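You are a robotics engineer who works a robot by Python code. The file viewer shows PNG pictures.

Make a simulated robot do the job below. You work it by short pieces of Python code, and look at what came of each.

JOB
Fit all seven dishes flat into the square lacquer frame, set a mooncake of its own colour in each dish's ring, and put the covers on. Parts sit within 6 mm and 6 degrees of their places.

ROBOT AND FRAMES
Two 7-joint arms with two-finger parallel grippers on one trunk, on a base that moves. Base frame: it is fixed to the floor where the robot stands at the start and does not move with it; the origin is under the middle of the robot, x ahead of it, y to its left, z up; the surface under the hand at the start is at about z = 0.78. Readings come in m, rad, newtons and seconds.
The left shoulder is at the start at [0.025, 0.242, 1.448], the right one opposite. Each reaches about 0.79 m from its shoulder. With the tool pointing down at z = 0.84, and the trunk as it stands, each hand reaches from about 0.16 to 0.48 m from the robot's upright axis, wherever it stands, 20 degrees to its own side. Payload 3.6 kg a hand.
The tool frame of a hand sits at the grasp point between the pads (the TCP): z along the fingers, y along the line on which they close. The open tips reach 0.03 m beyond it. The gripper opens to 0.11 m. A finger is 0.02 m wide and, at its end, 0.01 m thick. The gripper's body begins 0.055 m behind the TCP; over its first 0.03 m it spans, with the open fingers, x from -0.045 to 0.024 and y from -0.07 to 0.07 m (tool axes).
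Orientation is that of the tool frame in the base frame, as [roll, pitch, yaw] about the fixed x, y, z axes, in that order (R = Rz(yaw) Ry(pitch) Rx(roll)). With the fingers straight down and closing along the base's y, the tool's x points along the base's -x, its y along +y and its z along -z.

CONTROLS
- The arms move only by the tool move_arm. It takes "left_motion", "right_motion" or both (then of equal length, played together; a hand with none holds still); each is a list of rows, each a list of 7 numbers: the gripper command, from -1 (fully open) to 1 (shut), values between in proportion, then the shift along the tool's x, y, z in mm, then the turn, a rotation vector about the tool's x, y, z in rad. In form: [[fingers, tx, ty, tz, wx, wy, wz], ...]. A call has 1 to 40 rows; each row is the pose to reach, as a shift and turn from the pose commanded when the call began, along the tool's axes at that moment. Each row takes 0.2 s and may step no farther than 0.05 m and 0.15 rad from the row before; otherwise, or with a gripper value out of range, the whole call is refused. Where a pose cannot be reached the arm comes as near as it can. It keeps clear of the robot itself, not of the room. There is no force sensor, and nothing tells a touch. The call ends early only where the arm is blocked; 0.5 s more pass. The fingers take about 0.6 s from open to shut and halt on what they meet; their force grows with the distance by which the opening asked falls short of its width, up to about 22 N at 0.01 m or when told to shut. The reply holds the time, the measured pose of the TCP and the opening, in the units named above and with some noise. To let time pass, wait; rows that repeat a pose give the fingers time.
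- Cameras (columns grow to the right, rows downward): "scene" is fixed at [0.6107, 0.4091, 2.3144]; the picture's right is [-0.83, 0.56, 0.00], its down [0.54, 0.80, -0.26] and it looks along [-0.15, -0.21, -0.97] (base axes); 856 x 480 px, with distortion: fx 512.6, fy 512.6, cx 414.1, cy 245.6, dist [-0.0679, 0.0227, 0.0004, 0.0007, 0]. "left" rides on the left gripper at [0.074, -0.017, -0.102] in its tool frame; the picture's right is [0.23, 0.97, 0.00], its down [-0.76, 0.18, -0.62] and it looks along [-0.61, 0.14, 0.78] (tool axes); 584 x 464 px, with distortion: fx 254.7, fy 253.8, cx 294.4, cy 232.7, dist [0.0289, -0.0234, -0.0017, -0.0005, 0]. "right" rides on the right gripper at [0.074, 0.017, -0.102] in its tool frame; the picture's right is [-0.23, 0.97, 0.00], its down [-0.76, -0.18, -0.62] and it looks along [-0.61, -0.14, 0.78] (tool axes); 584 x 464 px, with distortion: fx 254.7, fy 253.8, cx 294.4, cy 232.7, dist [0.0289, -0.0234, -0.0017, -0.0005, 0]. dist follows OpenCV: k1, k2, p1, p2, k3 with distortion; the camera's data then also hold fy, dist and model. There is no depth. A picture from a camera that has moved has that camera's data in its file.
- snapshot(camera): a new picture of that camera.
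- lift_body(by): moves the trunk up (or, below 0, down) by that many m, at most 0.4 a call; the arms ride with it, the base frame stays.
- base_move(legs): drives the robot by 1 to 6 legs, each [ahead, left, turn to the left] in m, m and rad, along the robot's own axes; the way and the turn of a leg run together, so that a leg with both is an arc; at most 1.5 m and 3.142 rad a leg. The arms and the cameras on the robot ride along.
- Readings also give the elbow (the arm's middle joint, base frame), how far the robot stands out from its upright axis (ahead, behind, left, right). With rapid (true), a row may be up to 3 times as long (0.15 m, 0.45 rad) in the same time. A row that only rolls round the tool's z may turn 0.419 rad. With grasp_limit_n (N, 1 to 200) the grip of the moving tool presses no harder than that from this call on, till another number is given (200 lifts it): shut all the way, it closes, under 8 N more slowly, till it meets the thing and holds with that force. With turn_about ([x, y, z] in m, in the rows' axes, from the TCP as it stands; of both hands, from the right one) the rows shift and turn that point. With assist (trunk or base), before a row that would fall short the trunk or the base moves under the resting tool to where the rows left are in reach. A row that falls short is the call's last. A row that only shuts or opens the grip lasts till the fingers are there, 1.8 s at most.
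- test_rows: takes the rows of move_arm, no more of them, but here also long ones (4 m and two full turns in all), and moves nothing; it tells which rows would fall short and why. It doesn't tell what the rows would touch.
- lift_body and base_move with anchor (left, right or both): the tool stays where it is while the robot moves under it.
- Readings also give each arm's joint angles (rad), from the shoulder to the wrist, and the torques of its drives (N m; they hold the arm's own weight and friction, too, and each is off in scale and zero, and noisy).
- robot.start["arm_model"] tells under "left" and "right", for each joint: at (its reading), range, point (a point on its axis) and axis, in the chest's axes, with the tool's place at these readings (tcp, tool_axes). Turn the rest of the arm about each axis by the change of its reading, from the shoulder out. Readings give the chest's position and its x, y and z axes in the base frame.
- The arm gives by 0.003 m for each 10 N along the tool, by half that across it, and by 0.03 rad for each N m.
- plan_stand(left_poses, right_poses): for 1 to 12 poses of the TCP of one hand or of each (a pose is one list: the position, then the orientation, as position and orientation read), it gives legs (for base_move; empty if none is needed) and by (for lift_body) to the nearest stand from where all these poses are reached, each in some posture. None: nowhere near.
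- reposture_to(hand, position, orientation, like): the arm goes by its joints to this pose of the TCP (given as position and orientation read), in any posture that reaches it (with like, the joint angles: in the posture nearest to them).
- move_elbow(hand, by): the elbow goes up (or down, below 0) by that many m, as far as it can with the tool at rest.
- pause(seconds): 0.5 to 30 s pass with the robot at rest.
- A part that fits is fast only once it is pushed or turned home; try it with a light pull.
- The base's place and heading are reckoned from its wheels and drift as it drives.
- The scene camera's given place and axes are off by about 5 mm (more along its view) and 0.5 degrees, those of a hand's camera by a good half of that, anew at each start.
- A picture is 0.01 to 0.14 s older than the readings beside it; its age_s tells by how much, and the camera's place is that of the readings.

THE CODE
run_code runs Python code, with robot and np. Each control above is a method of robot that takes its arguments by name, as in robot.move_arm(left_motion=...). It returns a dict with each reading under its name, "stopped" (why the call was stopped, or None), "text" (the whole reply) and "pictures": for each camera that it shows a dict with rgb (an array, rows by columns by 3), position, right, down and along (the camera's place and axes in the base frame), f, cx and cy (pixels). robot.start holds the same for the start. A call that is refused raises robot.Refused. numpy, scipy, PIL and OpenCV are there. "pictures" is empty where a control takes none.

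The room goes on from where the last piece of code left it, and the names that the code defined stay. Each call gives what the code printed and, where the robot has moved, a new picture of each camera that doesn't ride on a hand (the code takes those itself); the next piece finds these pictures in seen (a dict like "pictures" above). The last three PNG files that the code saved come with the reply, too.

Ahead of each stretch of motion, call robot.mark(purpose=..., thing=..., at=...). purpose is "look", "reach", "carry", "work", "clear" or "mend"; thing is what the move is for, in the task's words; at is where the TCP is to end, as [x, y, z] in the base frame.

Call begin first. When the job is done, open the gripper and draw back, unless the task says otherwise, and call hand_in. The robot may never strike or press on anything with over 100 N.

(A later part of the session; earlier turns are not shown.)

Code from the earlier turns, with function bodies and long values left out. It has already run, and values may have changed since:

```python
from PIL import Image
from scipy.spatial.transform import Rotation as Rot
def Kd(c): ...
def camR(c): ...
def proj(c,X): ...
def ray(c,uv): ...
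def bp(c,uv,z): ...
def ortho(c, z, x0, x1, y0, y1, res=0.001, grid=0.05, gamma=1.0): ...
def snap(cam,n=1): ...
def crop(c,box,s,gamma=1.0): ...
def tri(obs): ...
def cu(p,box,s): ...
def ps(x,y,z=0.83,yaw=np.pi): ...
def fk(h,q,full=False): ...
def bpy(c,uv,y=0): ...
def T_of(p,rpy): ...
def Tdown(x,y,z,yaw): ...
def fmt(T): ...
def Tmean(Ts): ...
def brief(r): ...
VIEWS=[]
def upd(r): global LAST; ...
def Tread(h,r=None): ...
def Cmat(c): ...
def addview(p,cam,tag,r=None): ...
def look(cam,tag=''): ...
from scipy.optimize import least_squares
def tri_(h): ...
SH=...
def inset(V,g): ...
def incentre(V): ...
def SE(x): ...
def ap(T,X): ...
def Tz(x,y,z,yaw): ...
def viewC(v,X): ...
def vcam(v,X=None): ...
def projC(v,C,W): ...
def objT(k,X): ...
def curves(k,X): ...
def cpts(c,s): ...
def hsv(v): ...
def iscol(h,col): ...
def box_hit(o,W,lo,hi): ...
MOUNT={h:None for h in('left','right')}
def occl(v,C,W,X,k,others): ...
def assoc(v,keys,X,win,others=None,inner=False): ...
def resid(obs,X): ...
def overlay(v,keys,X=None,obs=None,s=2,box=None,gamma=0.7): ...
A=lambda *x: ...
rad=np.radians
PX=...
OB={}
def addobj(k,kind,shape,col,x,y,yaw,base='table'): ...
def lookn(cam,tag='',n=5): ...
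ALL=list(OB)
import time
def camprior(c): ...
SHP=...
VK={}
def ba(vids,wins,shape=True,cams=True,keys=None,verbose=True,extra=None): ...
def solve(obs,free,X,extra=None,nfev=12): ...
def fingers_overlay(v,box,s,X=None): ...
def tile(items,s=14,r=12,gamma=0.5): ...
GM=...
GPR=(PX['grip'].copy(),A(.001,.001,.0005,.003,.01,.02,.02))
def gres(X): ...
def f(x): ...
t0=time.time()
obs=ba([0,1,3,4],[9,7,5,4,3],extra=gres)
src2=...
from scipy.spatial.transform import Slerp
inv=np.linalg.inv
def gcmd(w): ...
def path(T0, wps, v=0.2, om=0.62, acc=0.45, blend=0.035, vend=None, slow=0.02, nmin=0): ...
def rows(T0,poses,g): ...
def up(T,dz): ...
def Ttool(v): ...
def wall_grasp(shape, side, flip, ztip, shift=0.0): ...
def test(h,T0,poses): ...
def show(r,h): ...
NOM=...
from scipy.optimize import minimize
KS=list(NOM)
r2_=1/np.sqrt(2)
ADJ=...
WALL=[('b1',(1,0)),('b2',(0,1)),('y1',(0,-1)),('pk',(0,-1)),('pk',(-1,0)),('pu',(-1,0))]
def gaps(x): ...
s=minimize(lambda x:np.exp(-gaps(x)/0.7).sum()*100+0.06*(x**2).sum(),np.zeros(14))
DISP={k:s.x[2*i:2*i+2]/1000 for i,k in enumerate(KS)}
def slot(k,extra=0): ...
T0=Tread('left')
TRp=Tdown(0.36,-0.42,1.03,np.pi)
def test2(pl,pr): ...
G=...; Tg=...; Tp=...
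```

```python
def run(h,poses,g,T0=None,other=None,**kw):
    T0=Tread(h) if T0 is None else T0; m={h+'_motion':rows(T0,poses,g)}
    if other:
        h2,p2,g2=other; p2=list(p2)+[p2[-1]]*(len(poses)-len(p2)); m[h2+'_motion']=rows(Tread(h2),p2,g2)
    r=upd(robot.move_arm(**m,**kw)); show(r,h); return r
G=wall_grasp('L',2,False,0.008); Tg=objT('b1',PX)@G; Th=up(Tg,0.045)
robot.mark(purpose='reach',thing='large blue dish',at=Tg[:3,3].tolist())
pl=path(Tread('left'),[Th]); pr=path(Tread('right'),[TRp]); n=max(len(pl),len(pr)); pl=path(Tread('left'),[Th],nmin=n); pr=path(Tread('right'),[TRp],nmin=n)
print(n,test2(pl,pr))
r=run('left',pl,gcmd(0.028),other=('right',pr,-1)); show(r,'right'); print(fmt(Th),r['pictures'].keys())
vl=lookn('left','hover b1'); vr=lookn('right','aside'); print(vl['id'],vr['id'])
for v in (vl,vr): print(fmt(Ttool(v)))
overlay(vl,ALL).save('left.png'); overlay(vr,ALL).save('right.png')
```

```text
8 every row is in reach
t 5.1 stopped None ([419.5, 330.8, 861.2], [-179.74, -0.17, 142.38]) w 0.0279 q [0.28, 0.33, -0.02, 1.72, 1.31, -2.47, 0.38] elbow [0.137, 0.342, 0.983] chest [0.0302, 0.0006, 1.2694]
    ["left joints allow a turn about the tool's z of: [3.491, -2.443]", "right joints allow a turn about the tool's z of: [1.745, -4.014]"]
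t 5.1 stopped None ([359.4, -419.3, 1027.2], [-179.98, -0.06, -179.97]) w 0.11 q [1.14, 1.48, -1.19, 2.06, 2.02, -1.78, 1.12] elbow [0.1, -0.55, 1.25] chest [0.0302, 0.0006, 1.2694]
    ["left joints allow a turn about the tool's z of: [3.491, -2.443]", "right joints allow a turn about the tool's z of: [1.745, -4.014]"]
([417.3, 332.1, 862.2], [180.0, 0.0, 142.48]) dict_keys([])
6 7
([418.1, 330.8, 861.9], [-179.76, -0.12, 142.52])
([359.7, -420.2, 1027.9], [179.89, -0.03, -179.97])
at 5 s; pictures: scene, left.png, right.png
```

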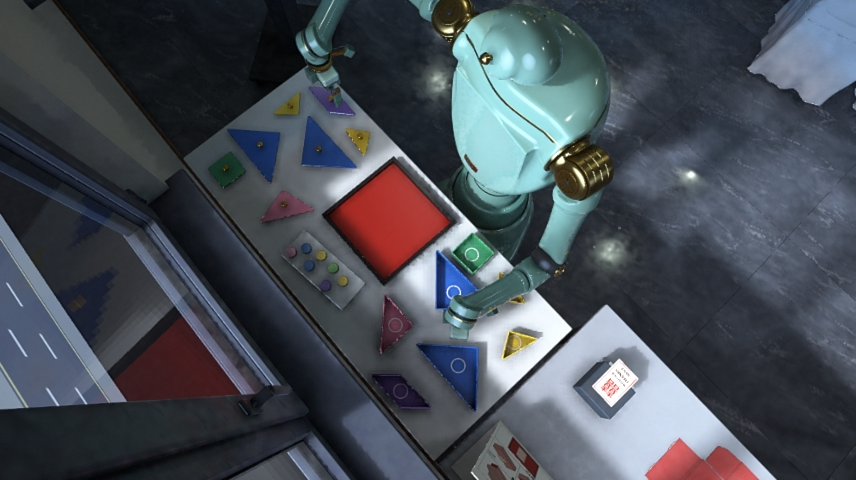

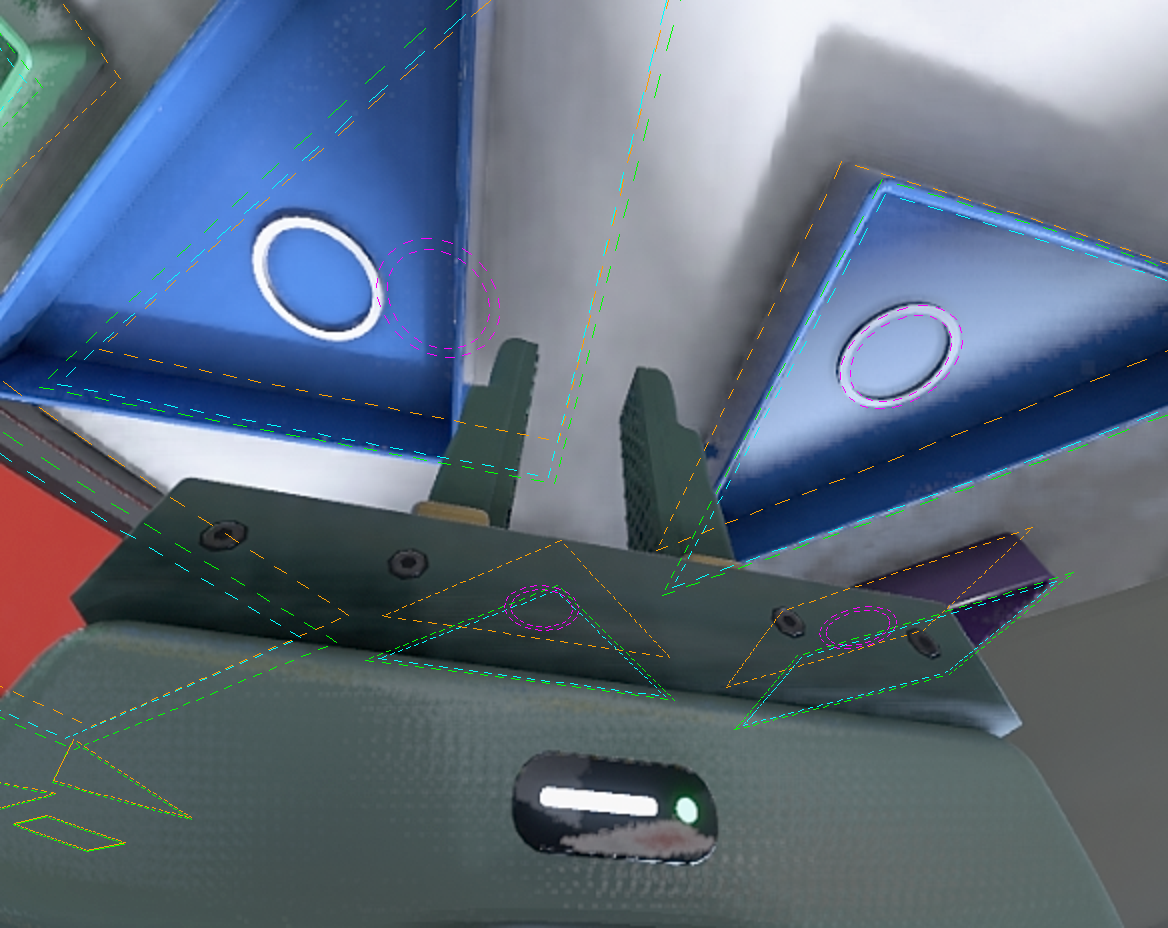

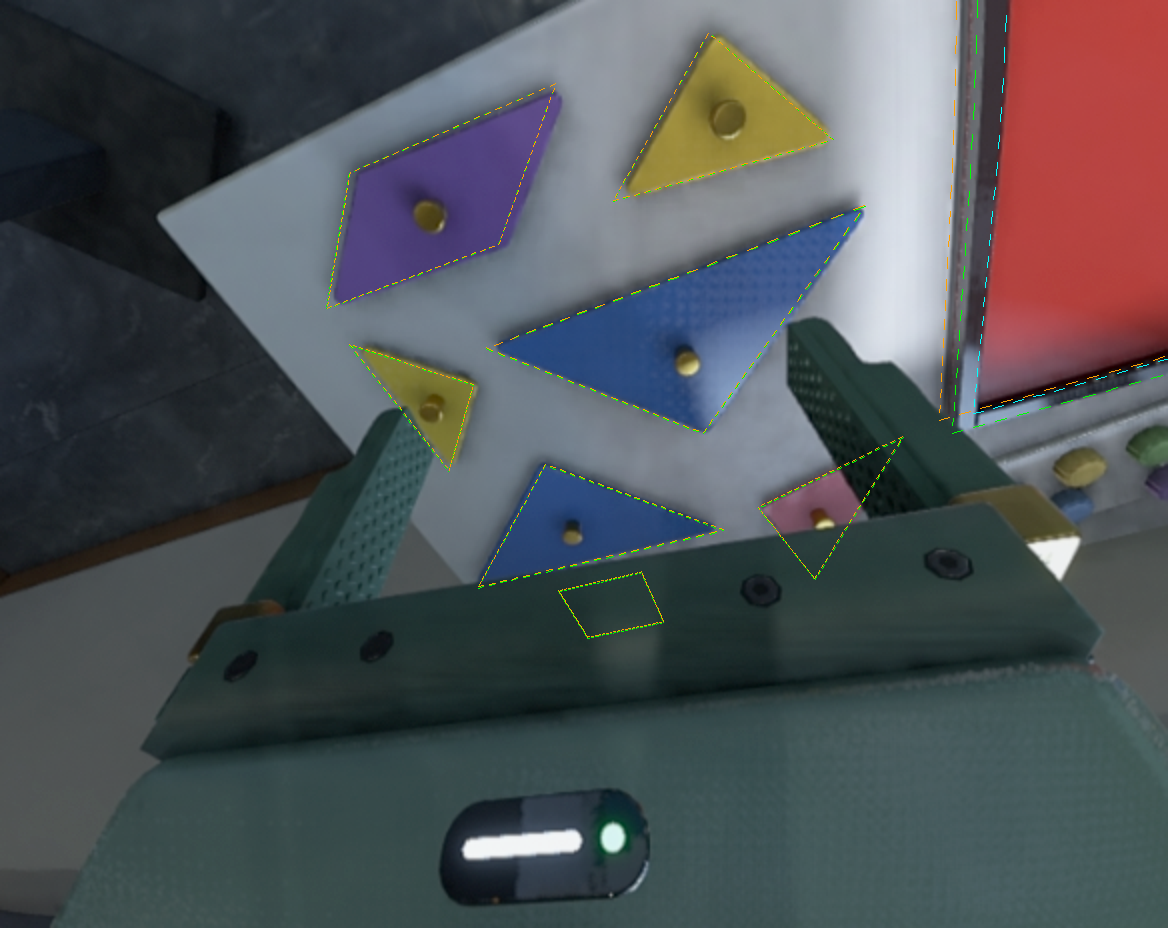

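```python
vs=lookn('scene','hover b1')
im=Image.new('RGB',(1500,1200))
for i,vv in enumerate([VIEWS[2],VIEWS[5],vs]):
    im.paste(ortho(vv,0.805,0.15,0.6,0.0,0.56,0.00075,gamma=0.7),((i%2)*750,(i//2)*600))
im.save('s.png')
ortho(vl,0.8085,0.25,0.55,0.05,0.5,0.0004,grid=0.02,gamma=0.7).save('left.png')
print(r['text'])
```

```text
time: 5.1
left_position: [0.4195, 0.3308, 0.8612]
left_orientation: [-3.137, -0.003, 2.485]
left_width: 0.0279
left_joint angles: [0.284, 0.332, -0.023, 1.724, 1.311, -2.466, 0.379]
left_joint torques: [6.66, 3.37, 1.83, 4.96, -0.25, -0.09, 0.14]
left_elbow: [0.1372, 0.3416, 0.9833]
right_position: [0.3594, -0.4193, 1.0272]
right_orientation: [3.142, -0.001, -3.141]
right_width: 0.11
right_joint angles: [1.14, 1.485, -1.19, 2.059, 2.023, -1.775, 1.119]
right_joint torques: [7.57, 6.13, 5.4, 0.5, -0.13, 0.0, 0.12]
right_elbow: [0.1, -0.5503, 1.2504]
left joints allow a turn about the tool's z of: [3.491, -2.443]
right joints allow a turn about the tool's z of: [1.745, -4.014]
trunk travel left (down, up): [-0.381, 0.382]
robot x, y, heading: [-0.0009, -0.0004, -0.001]
stands out: [0.477, 0.27, 0.402, 0.616]
chest position: [0.0302, 0.0006, 1.2694]
chest axes: [[0.9964, 0.0, -0.0847], [0.0, 1.0, 0.0001], [0.0847, -0.0001, 0.9964]]
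at 5 s; pictures: s.png, left.png
```

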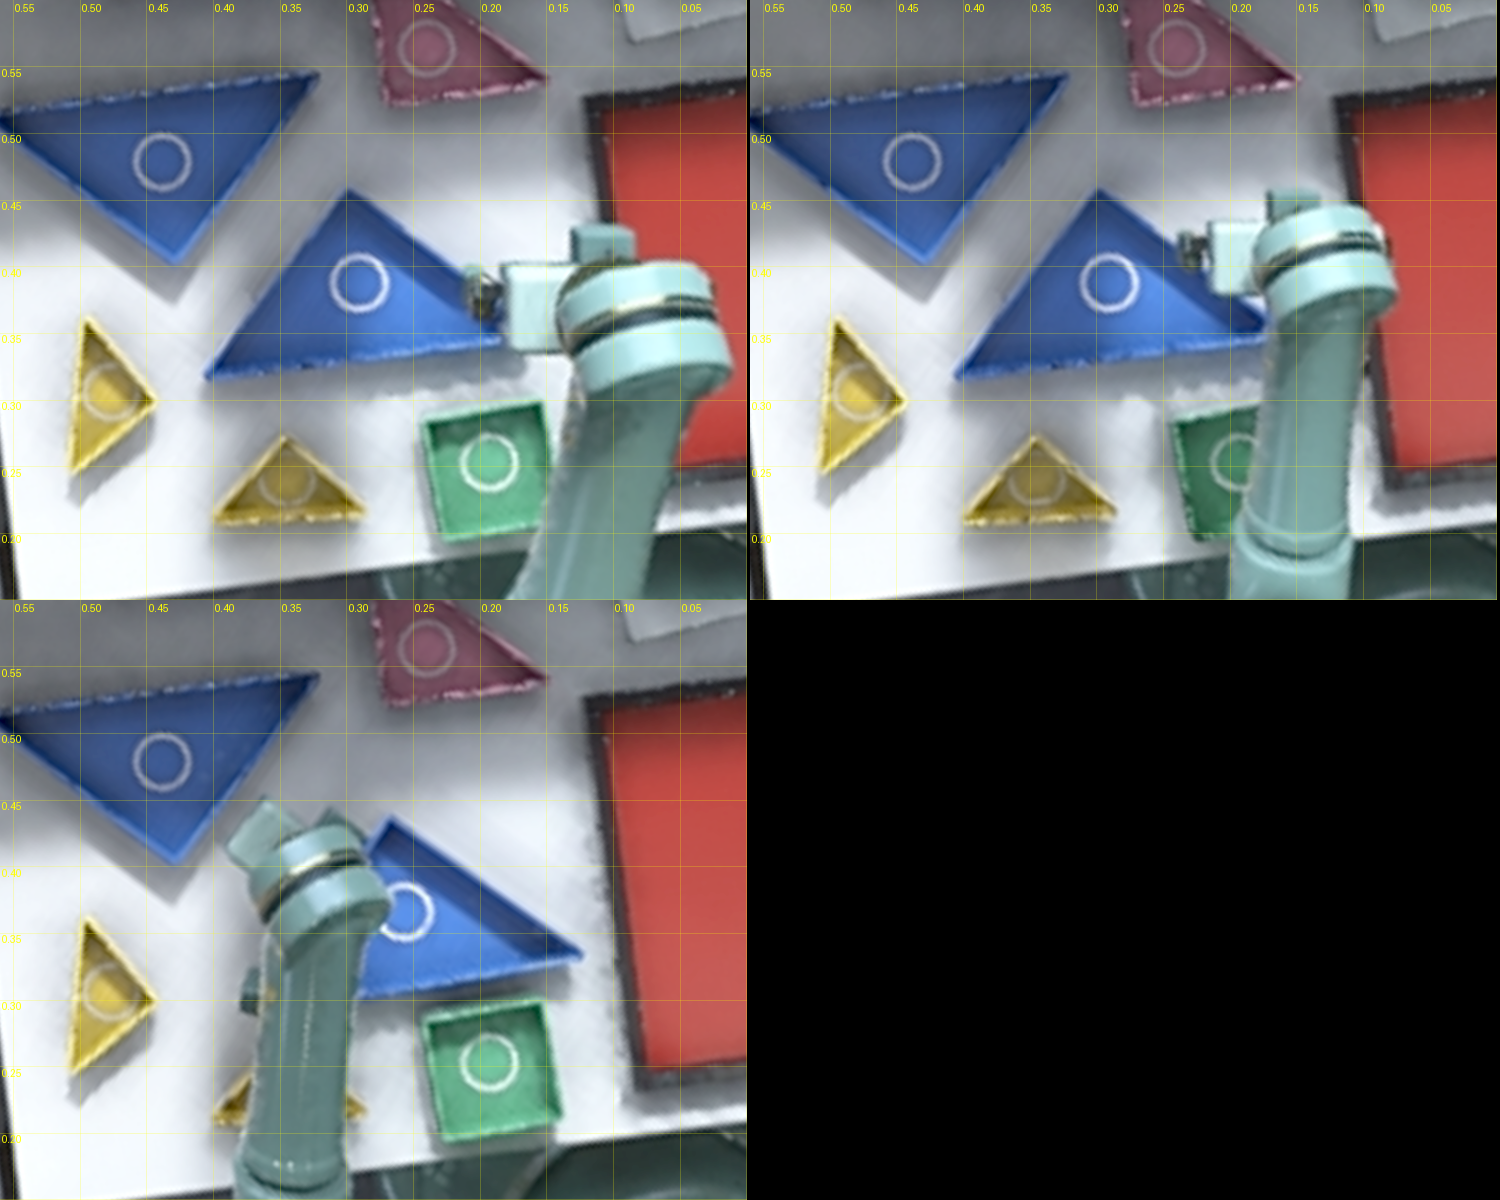

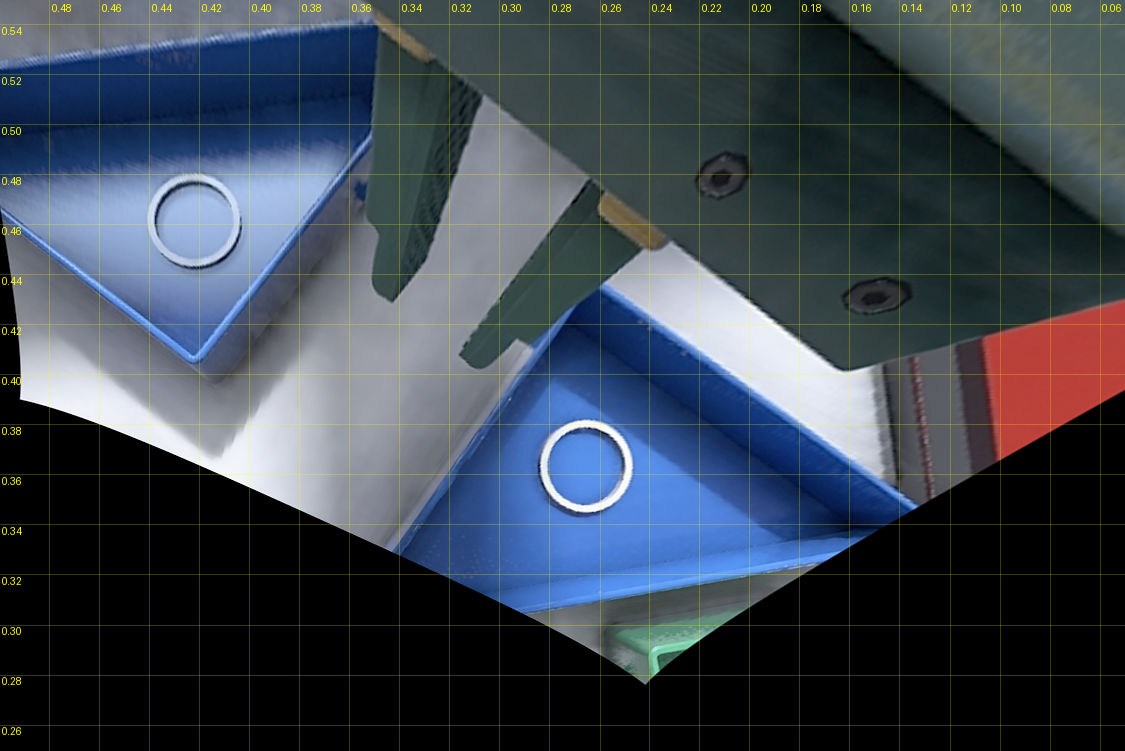

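```python
OB['b1_0']=dict(OB['b1']); PX['b1_0']=PX['b1'].copy()
for i in (0,2,3,5): VK[i]=[('b1_0' if k=='b1' else k) for k in VK[i]]
VK[0].remove('y2'); PX['y2']=A(0.305,0.478,rad(175)); PX['gr']=A(0.25,0.19,rad(-82.5))
PX['b1']=A(0.359,0.252,rad(-79.5))
VK[6]=['F','b1','b2']; VK[7]=['F','cbA','cbB','cyA','cyB','cpu','cpk']
ba([6],[14,9,5],shape=False,cams=False,keys=['b1'],verbose=False)
HV=[0,1,3,4,6,7]
obs=ba(HV,[6,4,3,3],extra=gres)
overlay(VIEWS[6],['F','b1','b2','gr','pu'],obs=obs).save('left.png'); overlay(VIEWS[7],ALL,obs=obs).save('right.png')
for i in HV:
    v=VIEWS[i]; h=v['cam']; Tt=Ttool(v); e=lambda T:np.r_[(T[:3,3]-Tt[:3,3])*1000,Rot.from_matrix(T[:3,:3]@Tt[:3,:3].T).as_rotvec()*1000].round(1)
    print(i,h,'reading-BA',e(Tread(h,v['r'])),'cam-BA',e(Cmat(v)@inv(MOUNT[h])))
```

```text
view 0 left 519 med|r| 0.12 [-0.9  0.2  0.4 -0.3 -2.  -0. ]
view 1 right 408 med|r| 0.14 [ 0.6  0.6  0.8 -0.6 -0.1 -0.9]
view 3 left 230 med|r| 0.15 [ 0.4 -0.1  0.2 -0.2  0.1 -1.3]
view 4 right 412 med|r| 0.15 [ 0.8 -1.2  0.   1.  -0.3 -0.1]
view 6 left 166 med|r| 0.32 [-0.   0.5 -1.  -0.1  1.6  1.3]
view 7 right 401 med|r| 0.13 [-1.1 -0.  -0.5 -0.2  0.4 -0. ]
F [403.9 -49.3] -82.52 sd [0.7 0.4] 0.07
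b1 [357.6 249.2] -80.24 sd [0.7 0.6] 0.16
b1_0 [380.6 283.7] -82.5 sd [0.7 0.5] 0.08
b2 [493.  435.7] 97.67 sd [0.8 0.8] 0.13
cbA [ 450.9 -377.3] -82.48 sd [0.8 0.7] 0.11
cbB [ 619.  -497.5] 96.35 sd [1.1 1. ] 0.47
cpk [ 653.  -266.4] 159.45 sd [1.1 0.8] 0.28
cpu [ 332.2 -513.3] -84.66 sd [0.8 0.9] 0.11
cyA [ 331.2 -338.5] 90.65 sd [0.7 0.6] 0.15
cyB [ 459.  -572.9] 10.55 sd [0.9 1. ] 0.27
pk [575.1 229.8] 52.03 sd [0.8 0.5] 0.26
pu [660.9 400.4] -78.7 sd [1.2 0.9] 1.18
cam_left [ 2.54  0.57 -0.92 -5.76 -0.1  -8.8 ] sd [0.19 0.6  1.2  1.51 1.15 1.08]
cam_right [-0.85 -1.87 -0.12  2.06 -4.    4.53] sd [0.22 0.6  1.19 1.39 1.27 1.04]
z0 [779.78] sd [1.39]
a [66.15] sd [0.24]
g [0.57] sd [0.24]
H [29.64] sd [0.33]
rz [5.47] sd [0.26]
ro [21.56] sd [0.09]
ri [18.15] sd [0.08]
Wo [150.93] sd [0.22]
Wi [137.01] sd [0.2]
fh [18.84] sd [0.93]
gc [1.03] sd [0.13]
ch [7.11] sd [0.93]
plug [6.19] sd [0.92]
grip [  9.54  30.02  55.11  23.06 -62.75  45.41  24.9 ] sd [0.13 0.92 0.4  0.51 1.08 0.52 0.29]
0 left reading-BA [-1.8 -0.   1.4 -1.4  0.9  0.5] cam-BA [-0.7  1.1  0.2  1.5  0.7  1.3]
1 right reading-BA [-0.3  1.7 -0.  -1.   0.2  0.3] cam-BA [-1.1 -0.3  0.2  0.8  0.4 -0.6]
3 left reading-BA [-1.9 -0.7 -0.4  1.2 -0.3 -0.8] cam-BA [ 0.  -0.4  0.2  0.6  0.3 -1.1]
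4 right reading-BA [-0.5  0.4  0.5 -1.7  0.   0.8] cam-BA [ 0.9 -1.   0.9  0.1 -1.   0.1]
6 left reading-BA [ 1.5 -0.2 -1.8 -1.6  1.9 -2.5] cam-BA [ 0.2 -0.3 -1.1 -1.8  0.9  0. ]
7 right reading-BA [ 0.2  1.8 -1.1 -2.6  0.7 -0.3] cam-BA [ 0.6  1.  -0.4 -0.2  0.3 -0.3]
at 5 s; pictures: left.png, right.png
```

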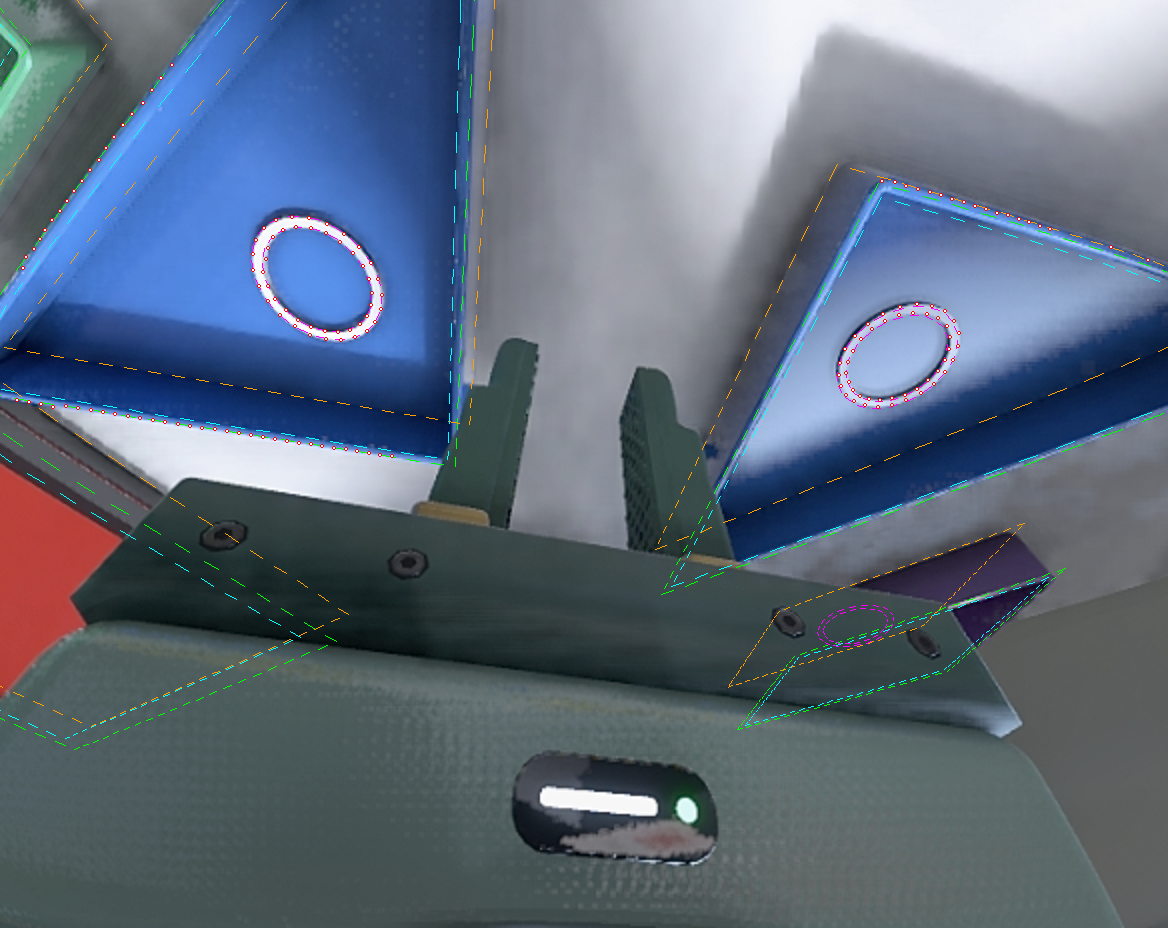

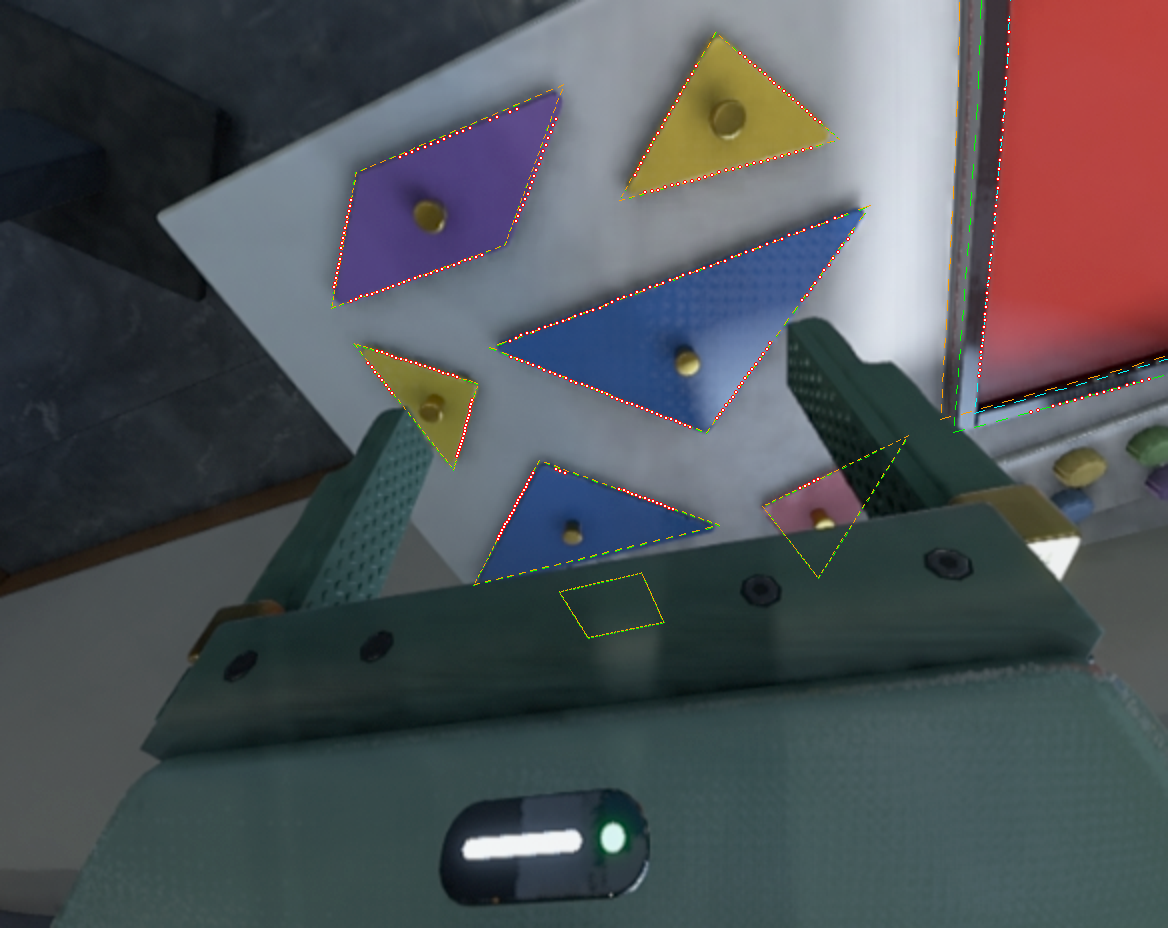

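```python
def resrep(obs,vid=None):
    rr=resid(obs,PX)
    for x,o in zip(rr,obs):
        if vid is None or o['v']['id']==vid: print('  v%d'%o['v']['id'],o['k'],o['key'],len(x),'mean %.2f rms %.2f'%(np.median(x),np.sqrt(np.mean(x**2))))
resrep(obs,6)
G=wall_grasp('L',2,False,0.0085); Tg=objT('b1',PX)@G; T0=Ttool(VIEWS[6])
robot.mark(purpose='reach',thing='large blue dish',at=Tg[:3,3].tolist())
pl=path(T0,[up(Tg,0.04),Tg],v=0.12,blend=0.012,vend=0.05); g=[gcmd(0.028)]*len(pl)+[1]
print(len(pl),test('left',T0,pl),fmt(Tg))
r=run('left',pl+[Tg],g,T0)
v=lookn('left','grip b1'); print(v['id'],fmt(Ttool(v))); overlay(v,['F','b1','b2']).save('left.png')
```

```text
v6 b1 ('top', 0) 20 mean -0.37 rms 0.61
  v6 b1 ('top', 1) 32 mean 0.01 rms 0.34
  v6 b1 ('ro', 0) 24 mean 0.07 rms 0.21
  v6 b1 ('ri', 0) 24 mean 0.20 rms 0.43
  v6 b2 ('bot', 1) 18 mean 0.40 rms 0.58
  v6 b2 ('ro', 0) 24 mean 0.08 rms 0.84
  v6 b2 ('ri', 0) 24 mean 0.26 rms 0.93
6 every row is in reach ([392.4, 298.4, 818.3], [180.0, 0.0, 144.76])
t 7.2 stopped None ([393.5, 299.3, 817.9], [-179.85, -0.34, 144.61]) w 0.0033 q [0.18, 0.31, -0.1, 1.73, 1.13, -2.26, 0.34] elbow [0.111, 0.335, 0.973] chest [0.0302, 0.0005, 1.2694]
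    ["left joints allow a turn about the tool's z of: [3.491, -1.745]"]
9 ([394.9, 300.4, 818.1], [-179.93, -0.32, 144.72])
at 7 s; pictures: scene, left.png
```

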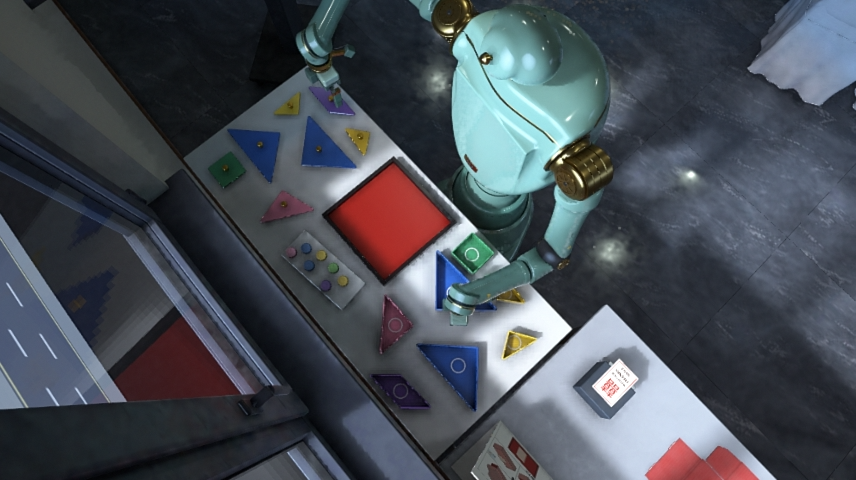

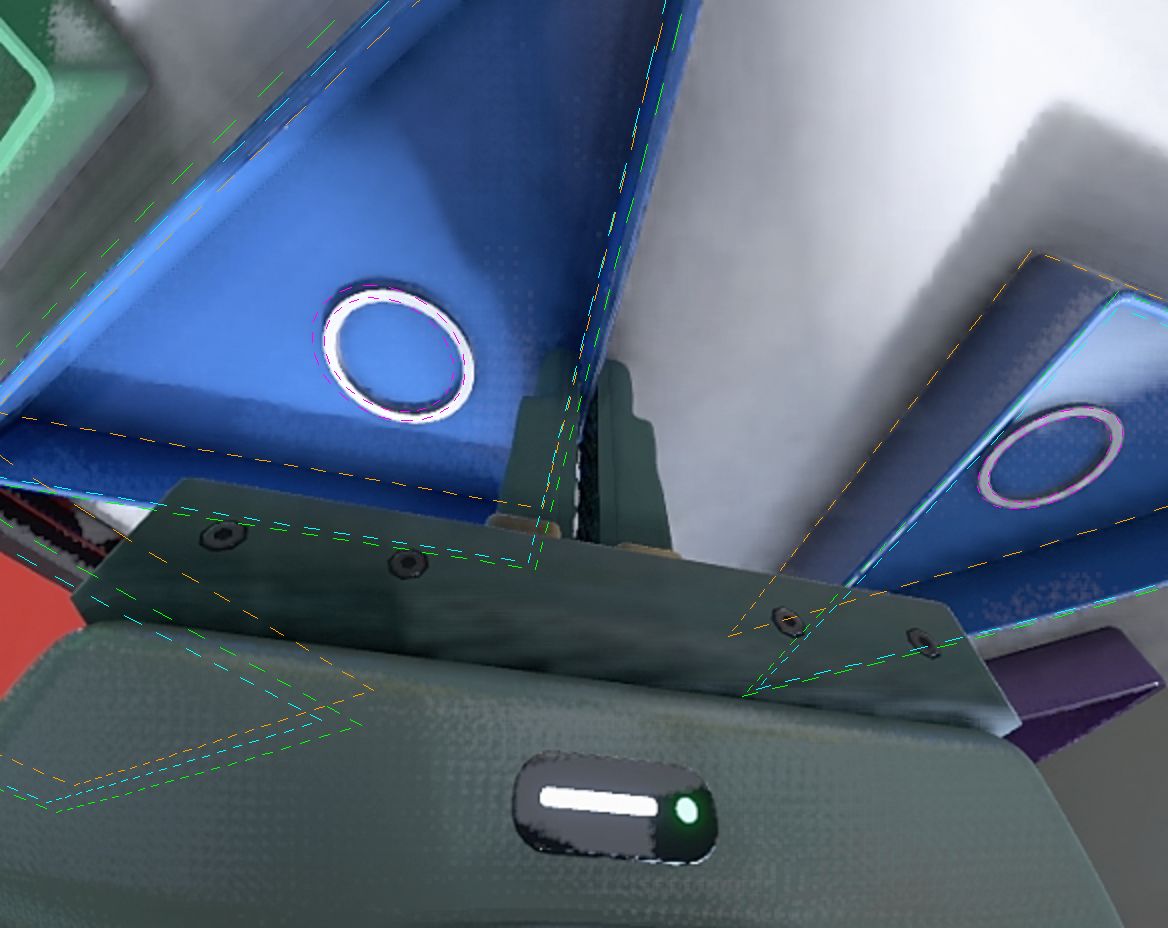

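```python
def clone(k,new):
    OB[new]=dict(OB[k]); PX[new]=PX[k].copy(); return new
VK[9]=['F',clone('b1','b1_g'),'b2']
ba([9],[9,5,3],shape=False,cams=False,keys=['b1_g'])
T0=Ttool(VIEWS[9]); Gh=inv(objT('b1_g',PX))@T0; print('G',fmt(Gh),fmt(G))
PX['fb']=A(0.010)
Tp=slot('b1')@G
robot.mark(purpose='carry',thing='large blue dish',at=Tp[:3,3].tolist())
pl=path(T0,[up(T0,0.075),up(Tp,0.065),up(Tp,0.038)],v=0.18,blend=0.03)
print(len(pl),test('left',T0,pl),fmt(Tp))
r=run('left',pl,1,T0)
v=lookn('left','hover slot b1'); print(v['id'],fmt(Ttool(v)))
def held(k,v,Gh):
    kk='%s_h%d'%(k,v['id']); OB[kk]=dict(OB[k]); OB[kk]['T0']=Ttool(v)@inv(Gh); OB[kk]['base']='air'; PX[kk]=np.zeros(6); return kk
kk=held('b1',v,Gh); overlay(v,['F',kk]).save('left.png')
```

```text
view 9 left 155 med|r| 0.27 [-0.8 -0.3 -0.3 -0.9  1.4  2.3]
b1_g [359.1 251. ] -80.02 sd [0.2 0.2] 0.1
G ([-42.0, 43.2, 38.4], [179.91, -0.3, -135.32]) ([-42.6, 42.6, 38.5], [-180.0, 0.0, -135.0])
17 every row is in reach ([368.8, -102.3, 828.3], [-180.0, 0.0, -127.52])
t 11.1 stopped None ([369.0, -102.0, 867.3], [-179.97, -0.11, -127.31]) w 0.0033 q [0.69, -0.21, -1.07, 1.31, 1.22, -2.21, 2.82] elbow [0.235, 0.154, 1.024] chest [0.0305, 0.0004, 1.269]
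    ["left joints allow a turn about the tool's z of: [5.934, -0.175]"]
10 ([367.5, -102.9, 867.2], [-179.97, -0.04, -127.32])
at 11 s; pictures: scene, left.png
```

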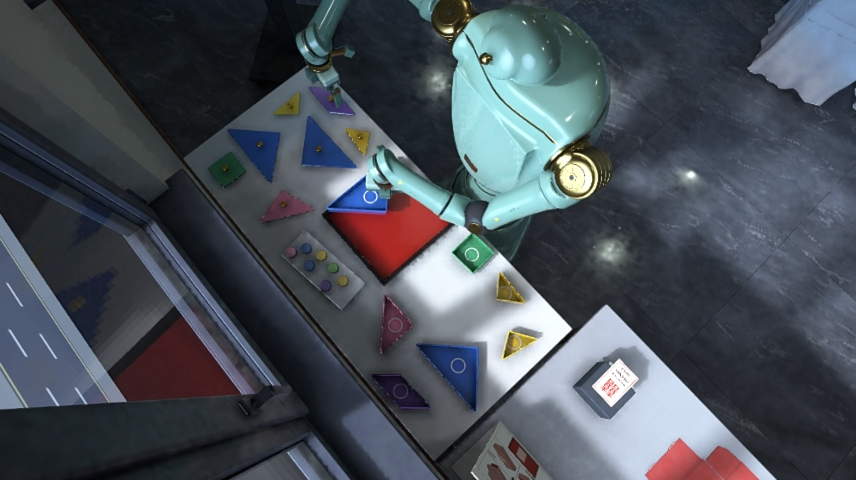

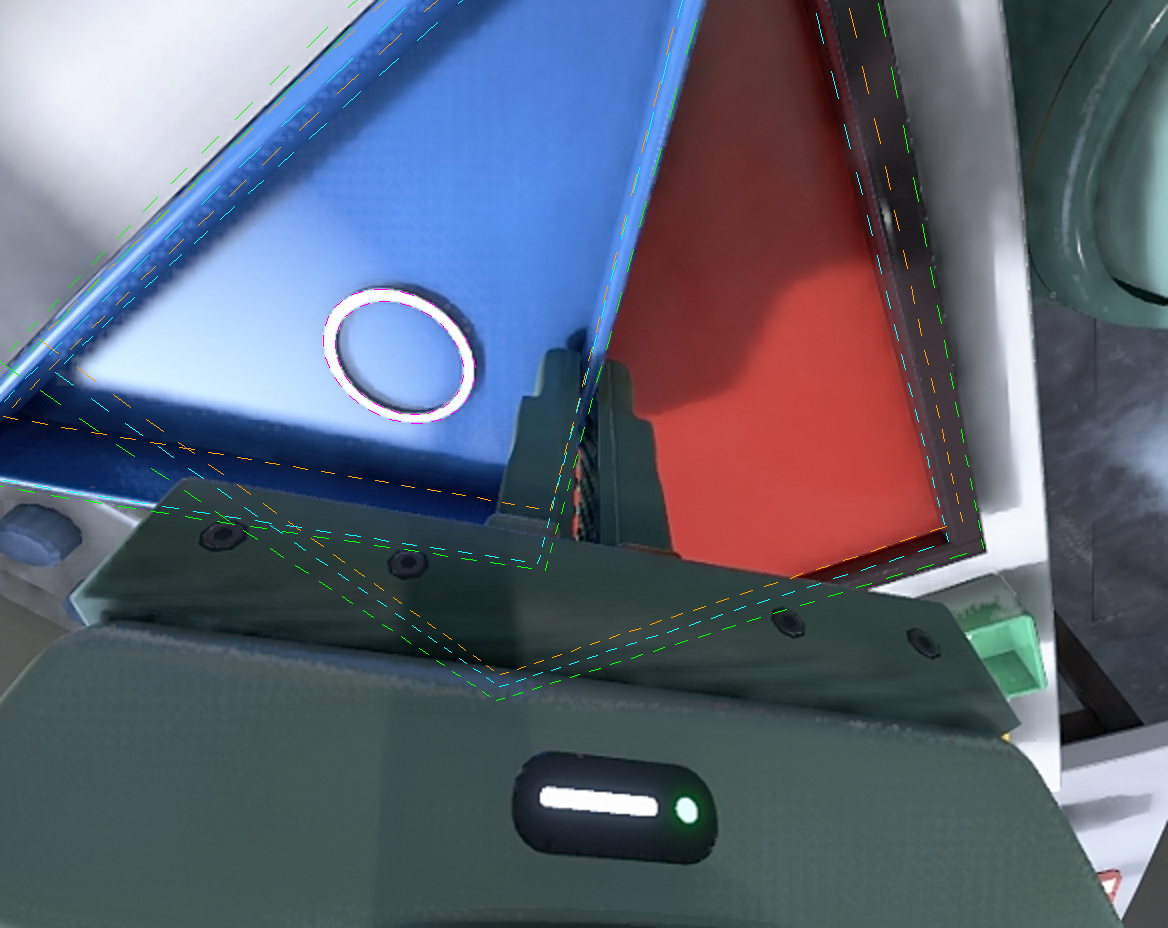

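```python
VK[10]=['F',kk]
HV=[0,1,3,4,6,7,9,10]
obs=ba(HV,[7,5,4,3],extra=gres); resrep(obs,9); resrep(obs,10); resrep(obs,6)
overlay(VIEWS[10],['F',kk],obs=obs,s=4,box=(0,0,380,290)).save('left.png'); overlay(VIEWS[10],['F',kk],obs=obs,s=4,box=(300,0,584,330),gamma=0.5).save('right.png')
overlay(VIEWS[9],['F','b1_g','b2'],obs=obs,s=3,box=(0,0,584,330)).save('s.png')
```

```text
view 0 left 514 med|r| 0.13 [-0.8  0.4  0.1 -0.3 -2.3 -0.5]
view 1 right 400 med|r| 0.12 [ 0.5  0.7  0.5 -0.5  0.  -0.8]
view 3 left 235 med|r| 0.17 [ 0.5  0.1  0.2  0.2 -0.3 -1.7]
view 4 right 400 med|r| 0.13 [ 0.8 -1.1 -0.3  1.1 -0.2 -0. ]
view 6 left 166 med|r| 0.29 [ 0.   0.5 -1.1 -0.1  1.7  1.1]
view 7 right 401 med|r| 0.15 [-0.7 -0.3 -0.4 -0.3  0.7  0.4]
view 9 left 154 med|r| 0.24 [-0.5 -0.2 -0.1 -0.9  1.1  2. ]
view 10 left 134 med|r| 0.11 [-0.6 -0.7  0.6  0.5 -0.6 -0.5]
F [403.6 -49. ] -82.53 sd [0.6 0.3] 0.07
b1 [357.4 249.2] -80.24 sd [0.7 0.5] 0.16
b1_0 [380.5 283.9] -82.48 sd [0.6 0.4] 0.08
b1_g [359.  251.2] -79.99 sd [0.6 0.5] 0.12
b1_h10 [ 0.49 -1.11 -0.78  7.27 -0.61 -6.76] sd [0.57 0.74 1.38 5.66 7.44 2.22]
b2 [493.1 436.2] 97.82 sd [0.7 0.7] 0.12
cbA [ 450.2 -376.5] -82.53 sd [0.7 0.6] 0.1
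cbB [ 618.6 -496.9] 96.77 sd [1.  0.9] 0.46
cpk [ 652.5 -266. ] 159.37 sd [1.  0.8] 0.29
cpu [ 332.3 -511.1] -85.67 sd [0.8 0.8] 0.1
cyA [ 330.8 -337.9] 90.62 sd [0.7 0.5] 0.15
cyB [ 458.2 -571.6] 10.41 sd [0.8 0.9] 0.26
pk [575.3 230.2] 52.22 sd [0.7 0.5] 0.25
pu [661.4 401.2] -78.01 sd [1.  0.8] 5.73
cam_left [ 2.53  0.48 -1.63 -6.73  0.09 -8.54] sd [0.18 0.59 1.14 1.34 1.   1.  ]
cam_right [-0.92 -1.96 -0.84  1.36 -3.32  5.22] sd [0.2  0.59 1.13 1.34 1.19 1.  ]
z0 [780.2] sd [1.27]
a [66.17] sd [0.23]
g [0.48] sd [0.22]
H [29.6] sd [0.26]
rz [5.31] sd [0.19]
ro [21.52] sd [0.07]
ri [18.23] sd [0.06]
Wo [150.86] sd [0.2]
Wi [136.95] sd [0.18]
fh [19.8] sd [0.81]
gc [1.18] sd [0.12]
ch [8.22] sd [0.84]
plug [6.88] sd [0.82]
grip [  9.59  30.12  55.38  23.24 -63.07  45.67  25.04] sd [0.13 0.91 0.37 0.49 1.06 0.49 0.28]
  v9 b1_g ('top', 0) 27 mean 0.13 rms 0.61
  v9 b1_g ('top', 2) 15 mean -0.43 rms 0.50
  v9 b1_g ('ro', 0) 24 mean 0.12 rms 0.33
  v9 b1_g ('ri', 0) 24 mean 0.01 rms 0.26
  v9 b2 ('top', 0) 2 mean 0.10 rms 0.12
  v9 b2 ('bot', 1) 5 mean 0.58 rms 1.81
  v9 b2 ('bot', 2) 9 mean 0.05 rms 0.30
  v9 b2 ('ro', 0) 24 mean -0.09 rms 0.26
  v9 b2 ('ri', 0) 24 mean 0.17 rms 0.31
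  v10 F ('top', 0) 46 mean 0.02 rms 0.62
  v10 F ('top', 3) 4 mean -0.03 rms 0.07
  v10 b1_h10 ('top', 0) 19 mean -0.00 rms 0.18
  v10 b1_h10 ('top', 2) 17 mean 0.01 rms 0.36
  v10 b1_h10 ('ro', 0) 24 mean 0.16 rms 0.22
  v10 b1_h10 ('ri', 0) 24 mean -0.00 rms 0.11
  v6 b1 ('top', 0) 20 mean -0.34 rms 0.61
  v6 b1 ('top', 1) 32 mean 0.03 rms 0.33
  v6 b1 ('ro', 0) 24 mean -0.05 rms 0.20
  v6 b1 ('ri', 0) 24 mean 0.14 rms 0.43
  v6 b2 ('bot', 1) 18 mean 0.33 rms 0.56
  v6 b2 ('ro', 0) 24 mean -0.03 rms 0.81
  v6 b2 ('ri', 0) 24 mean 0.25 rms 0.89
at 11 s; pictures: left.png, right.png, s.png
```

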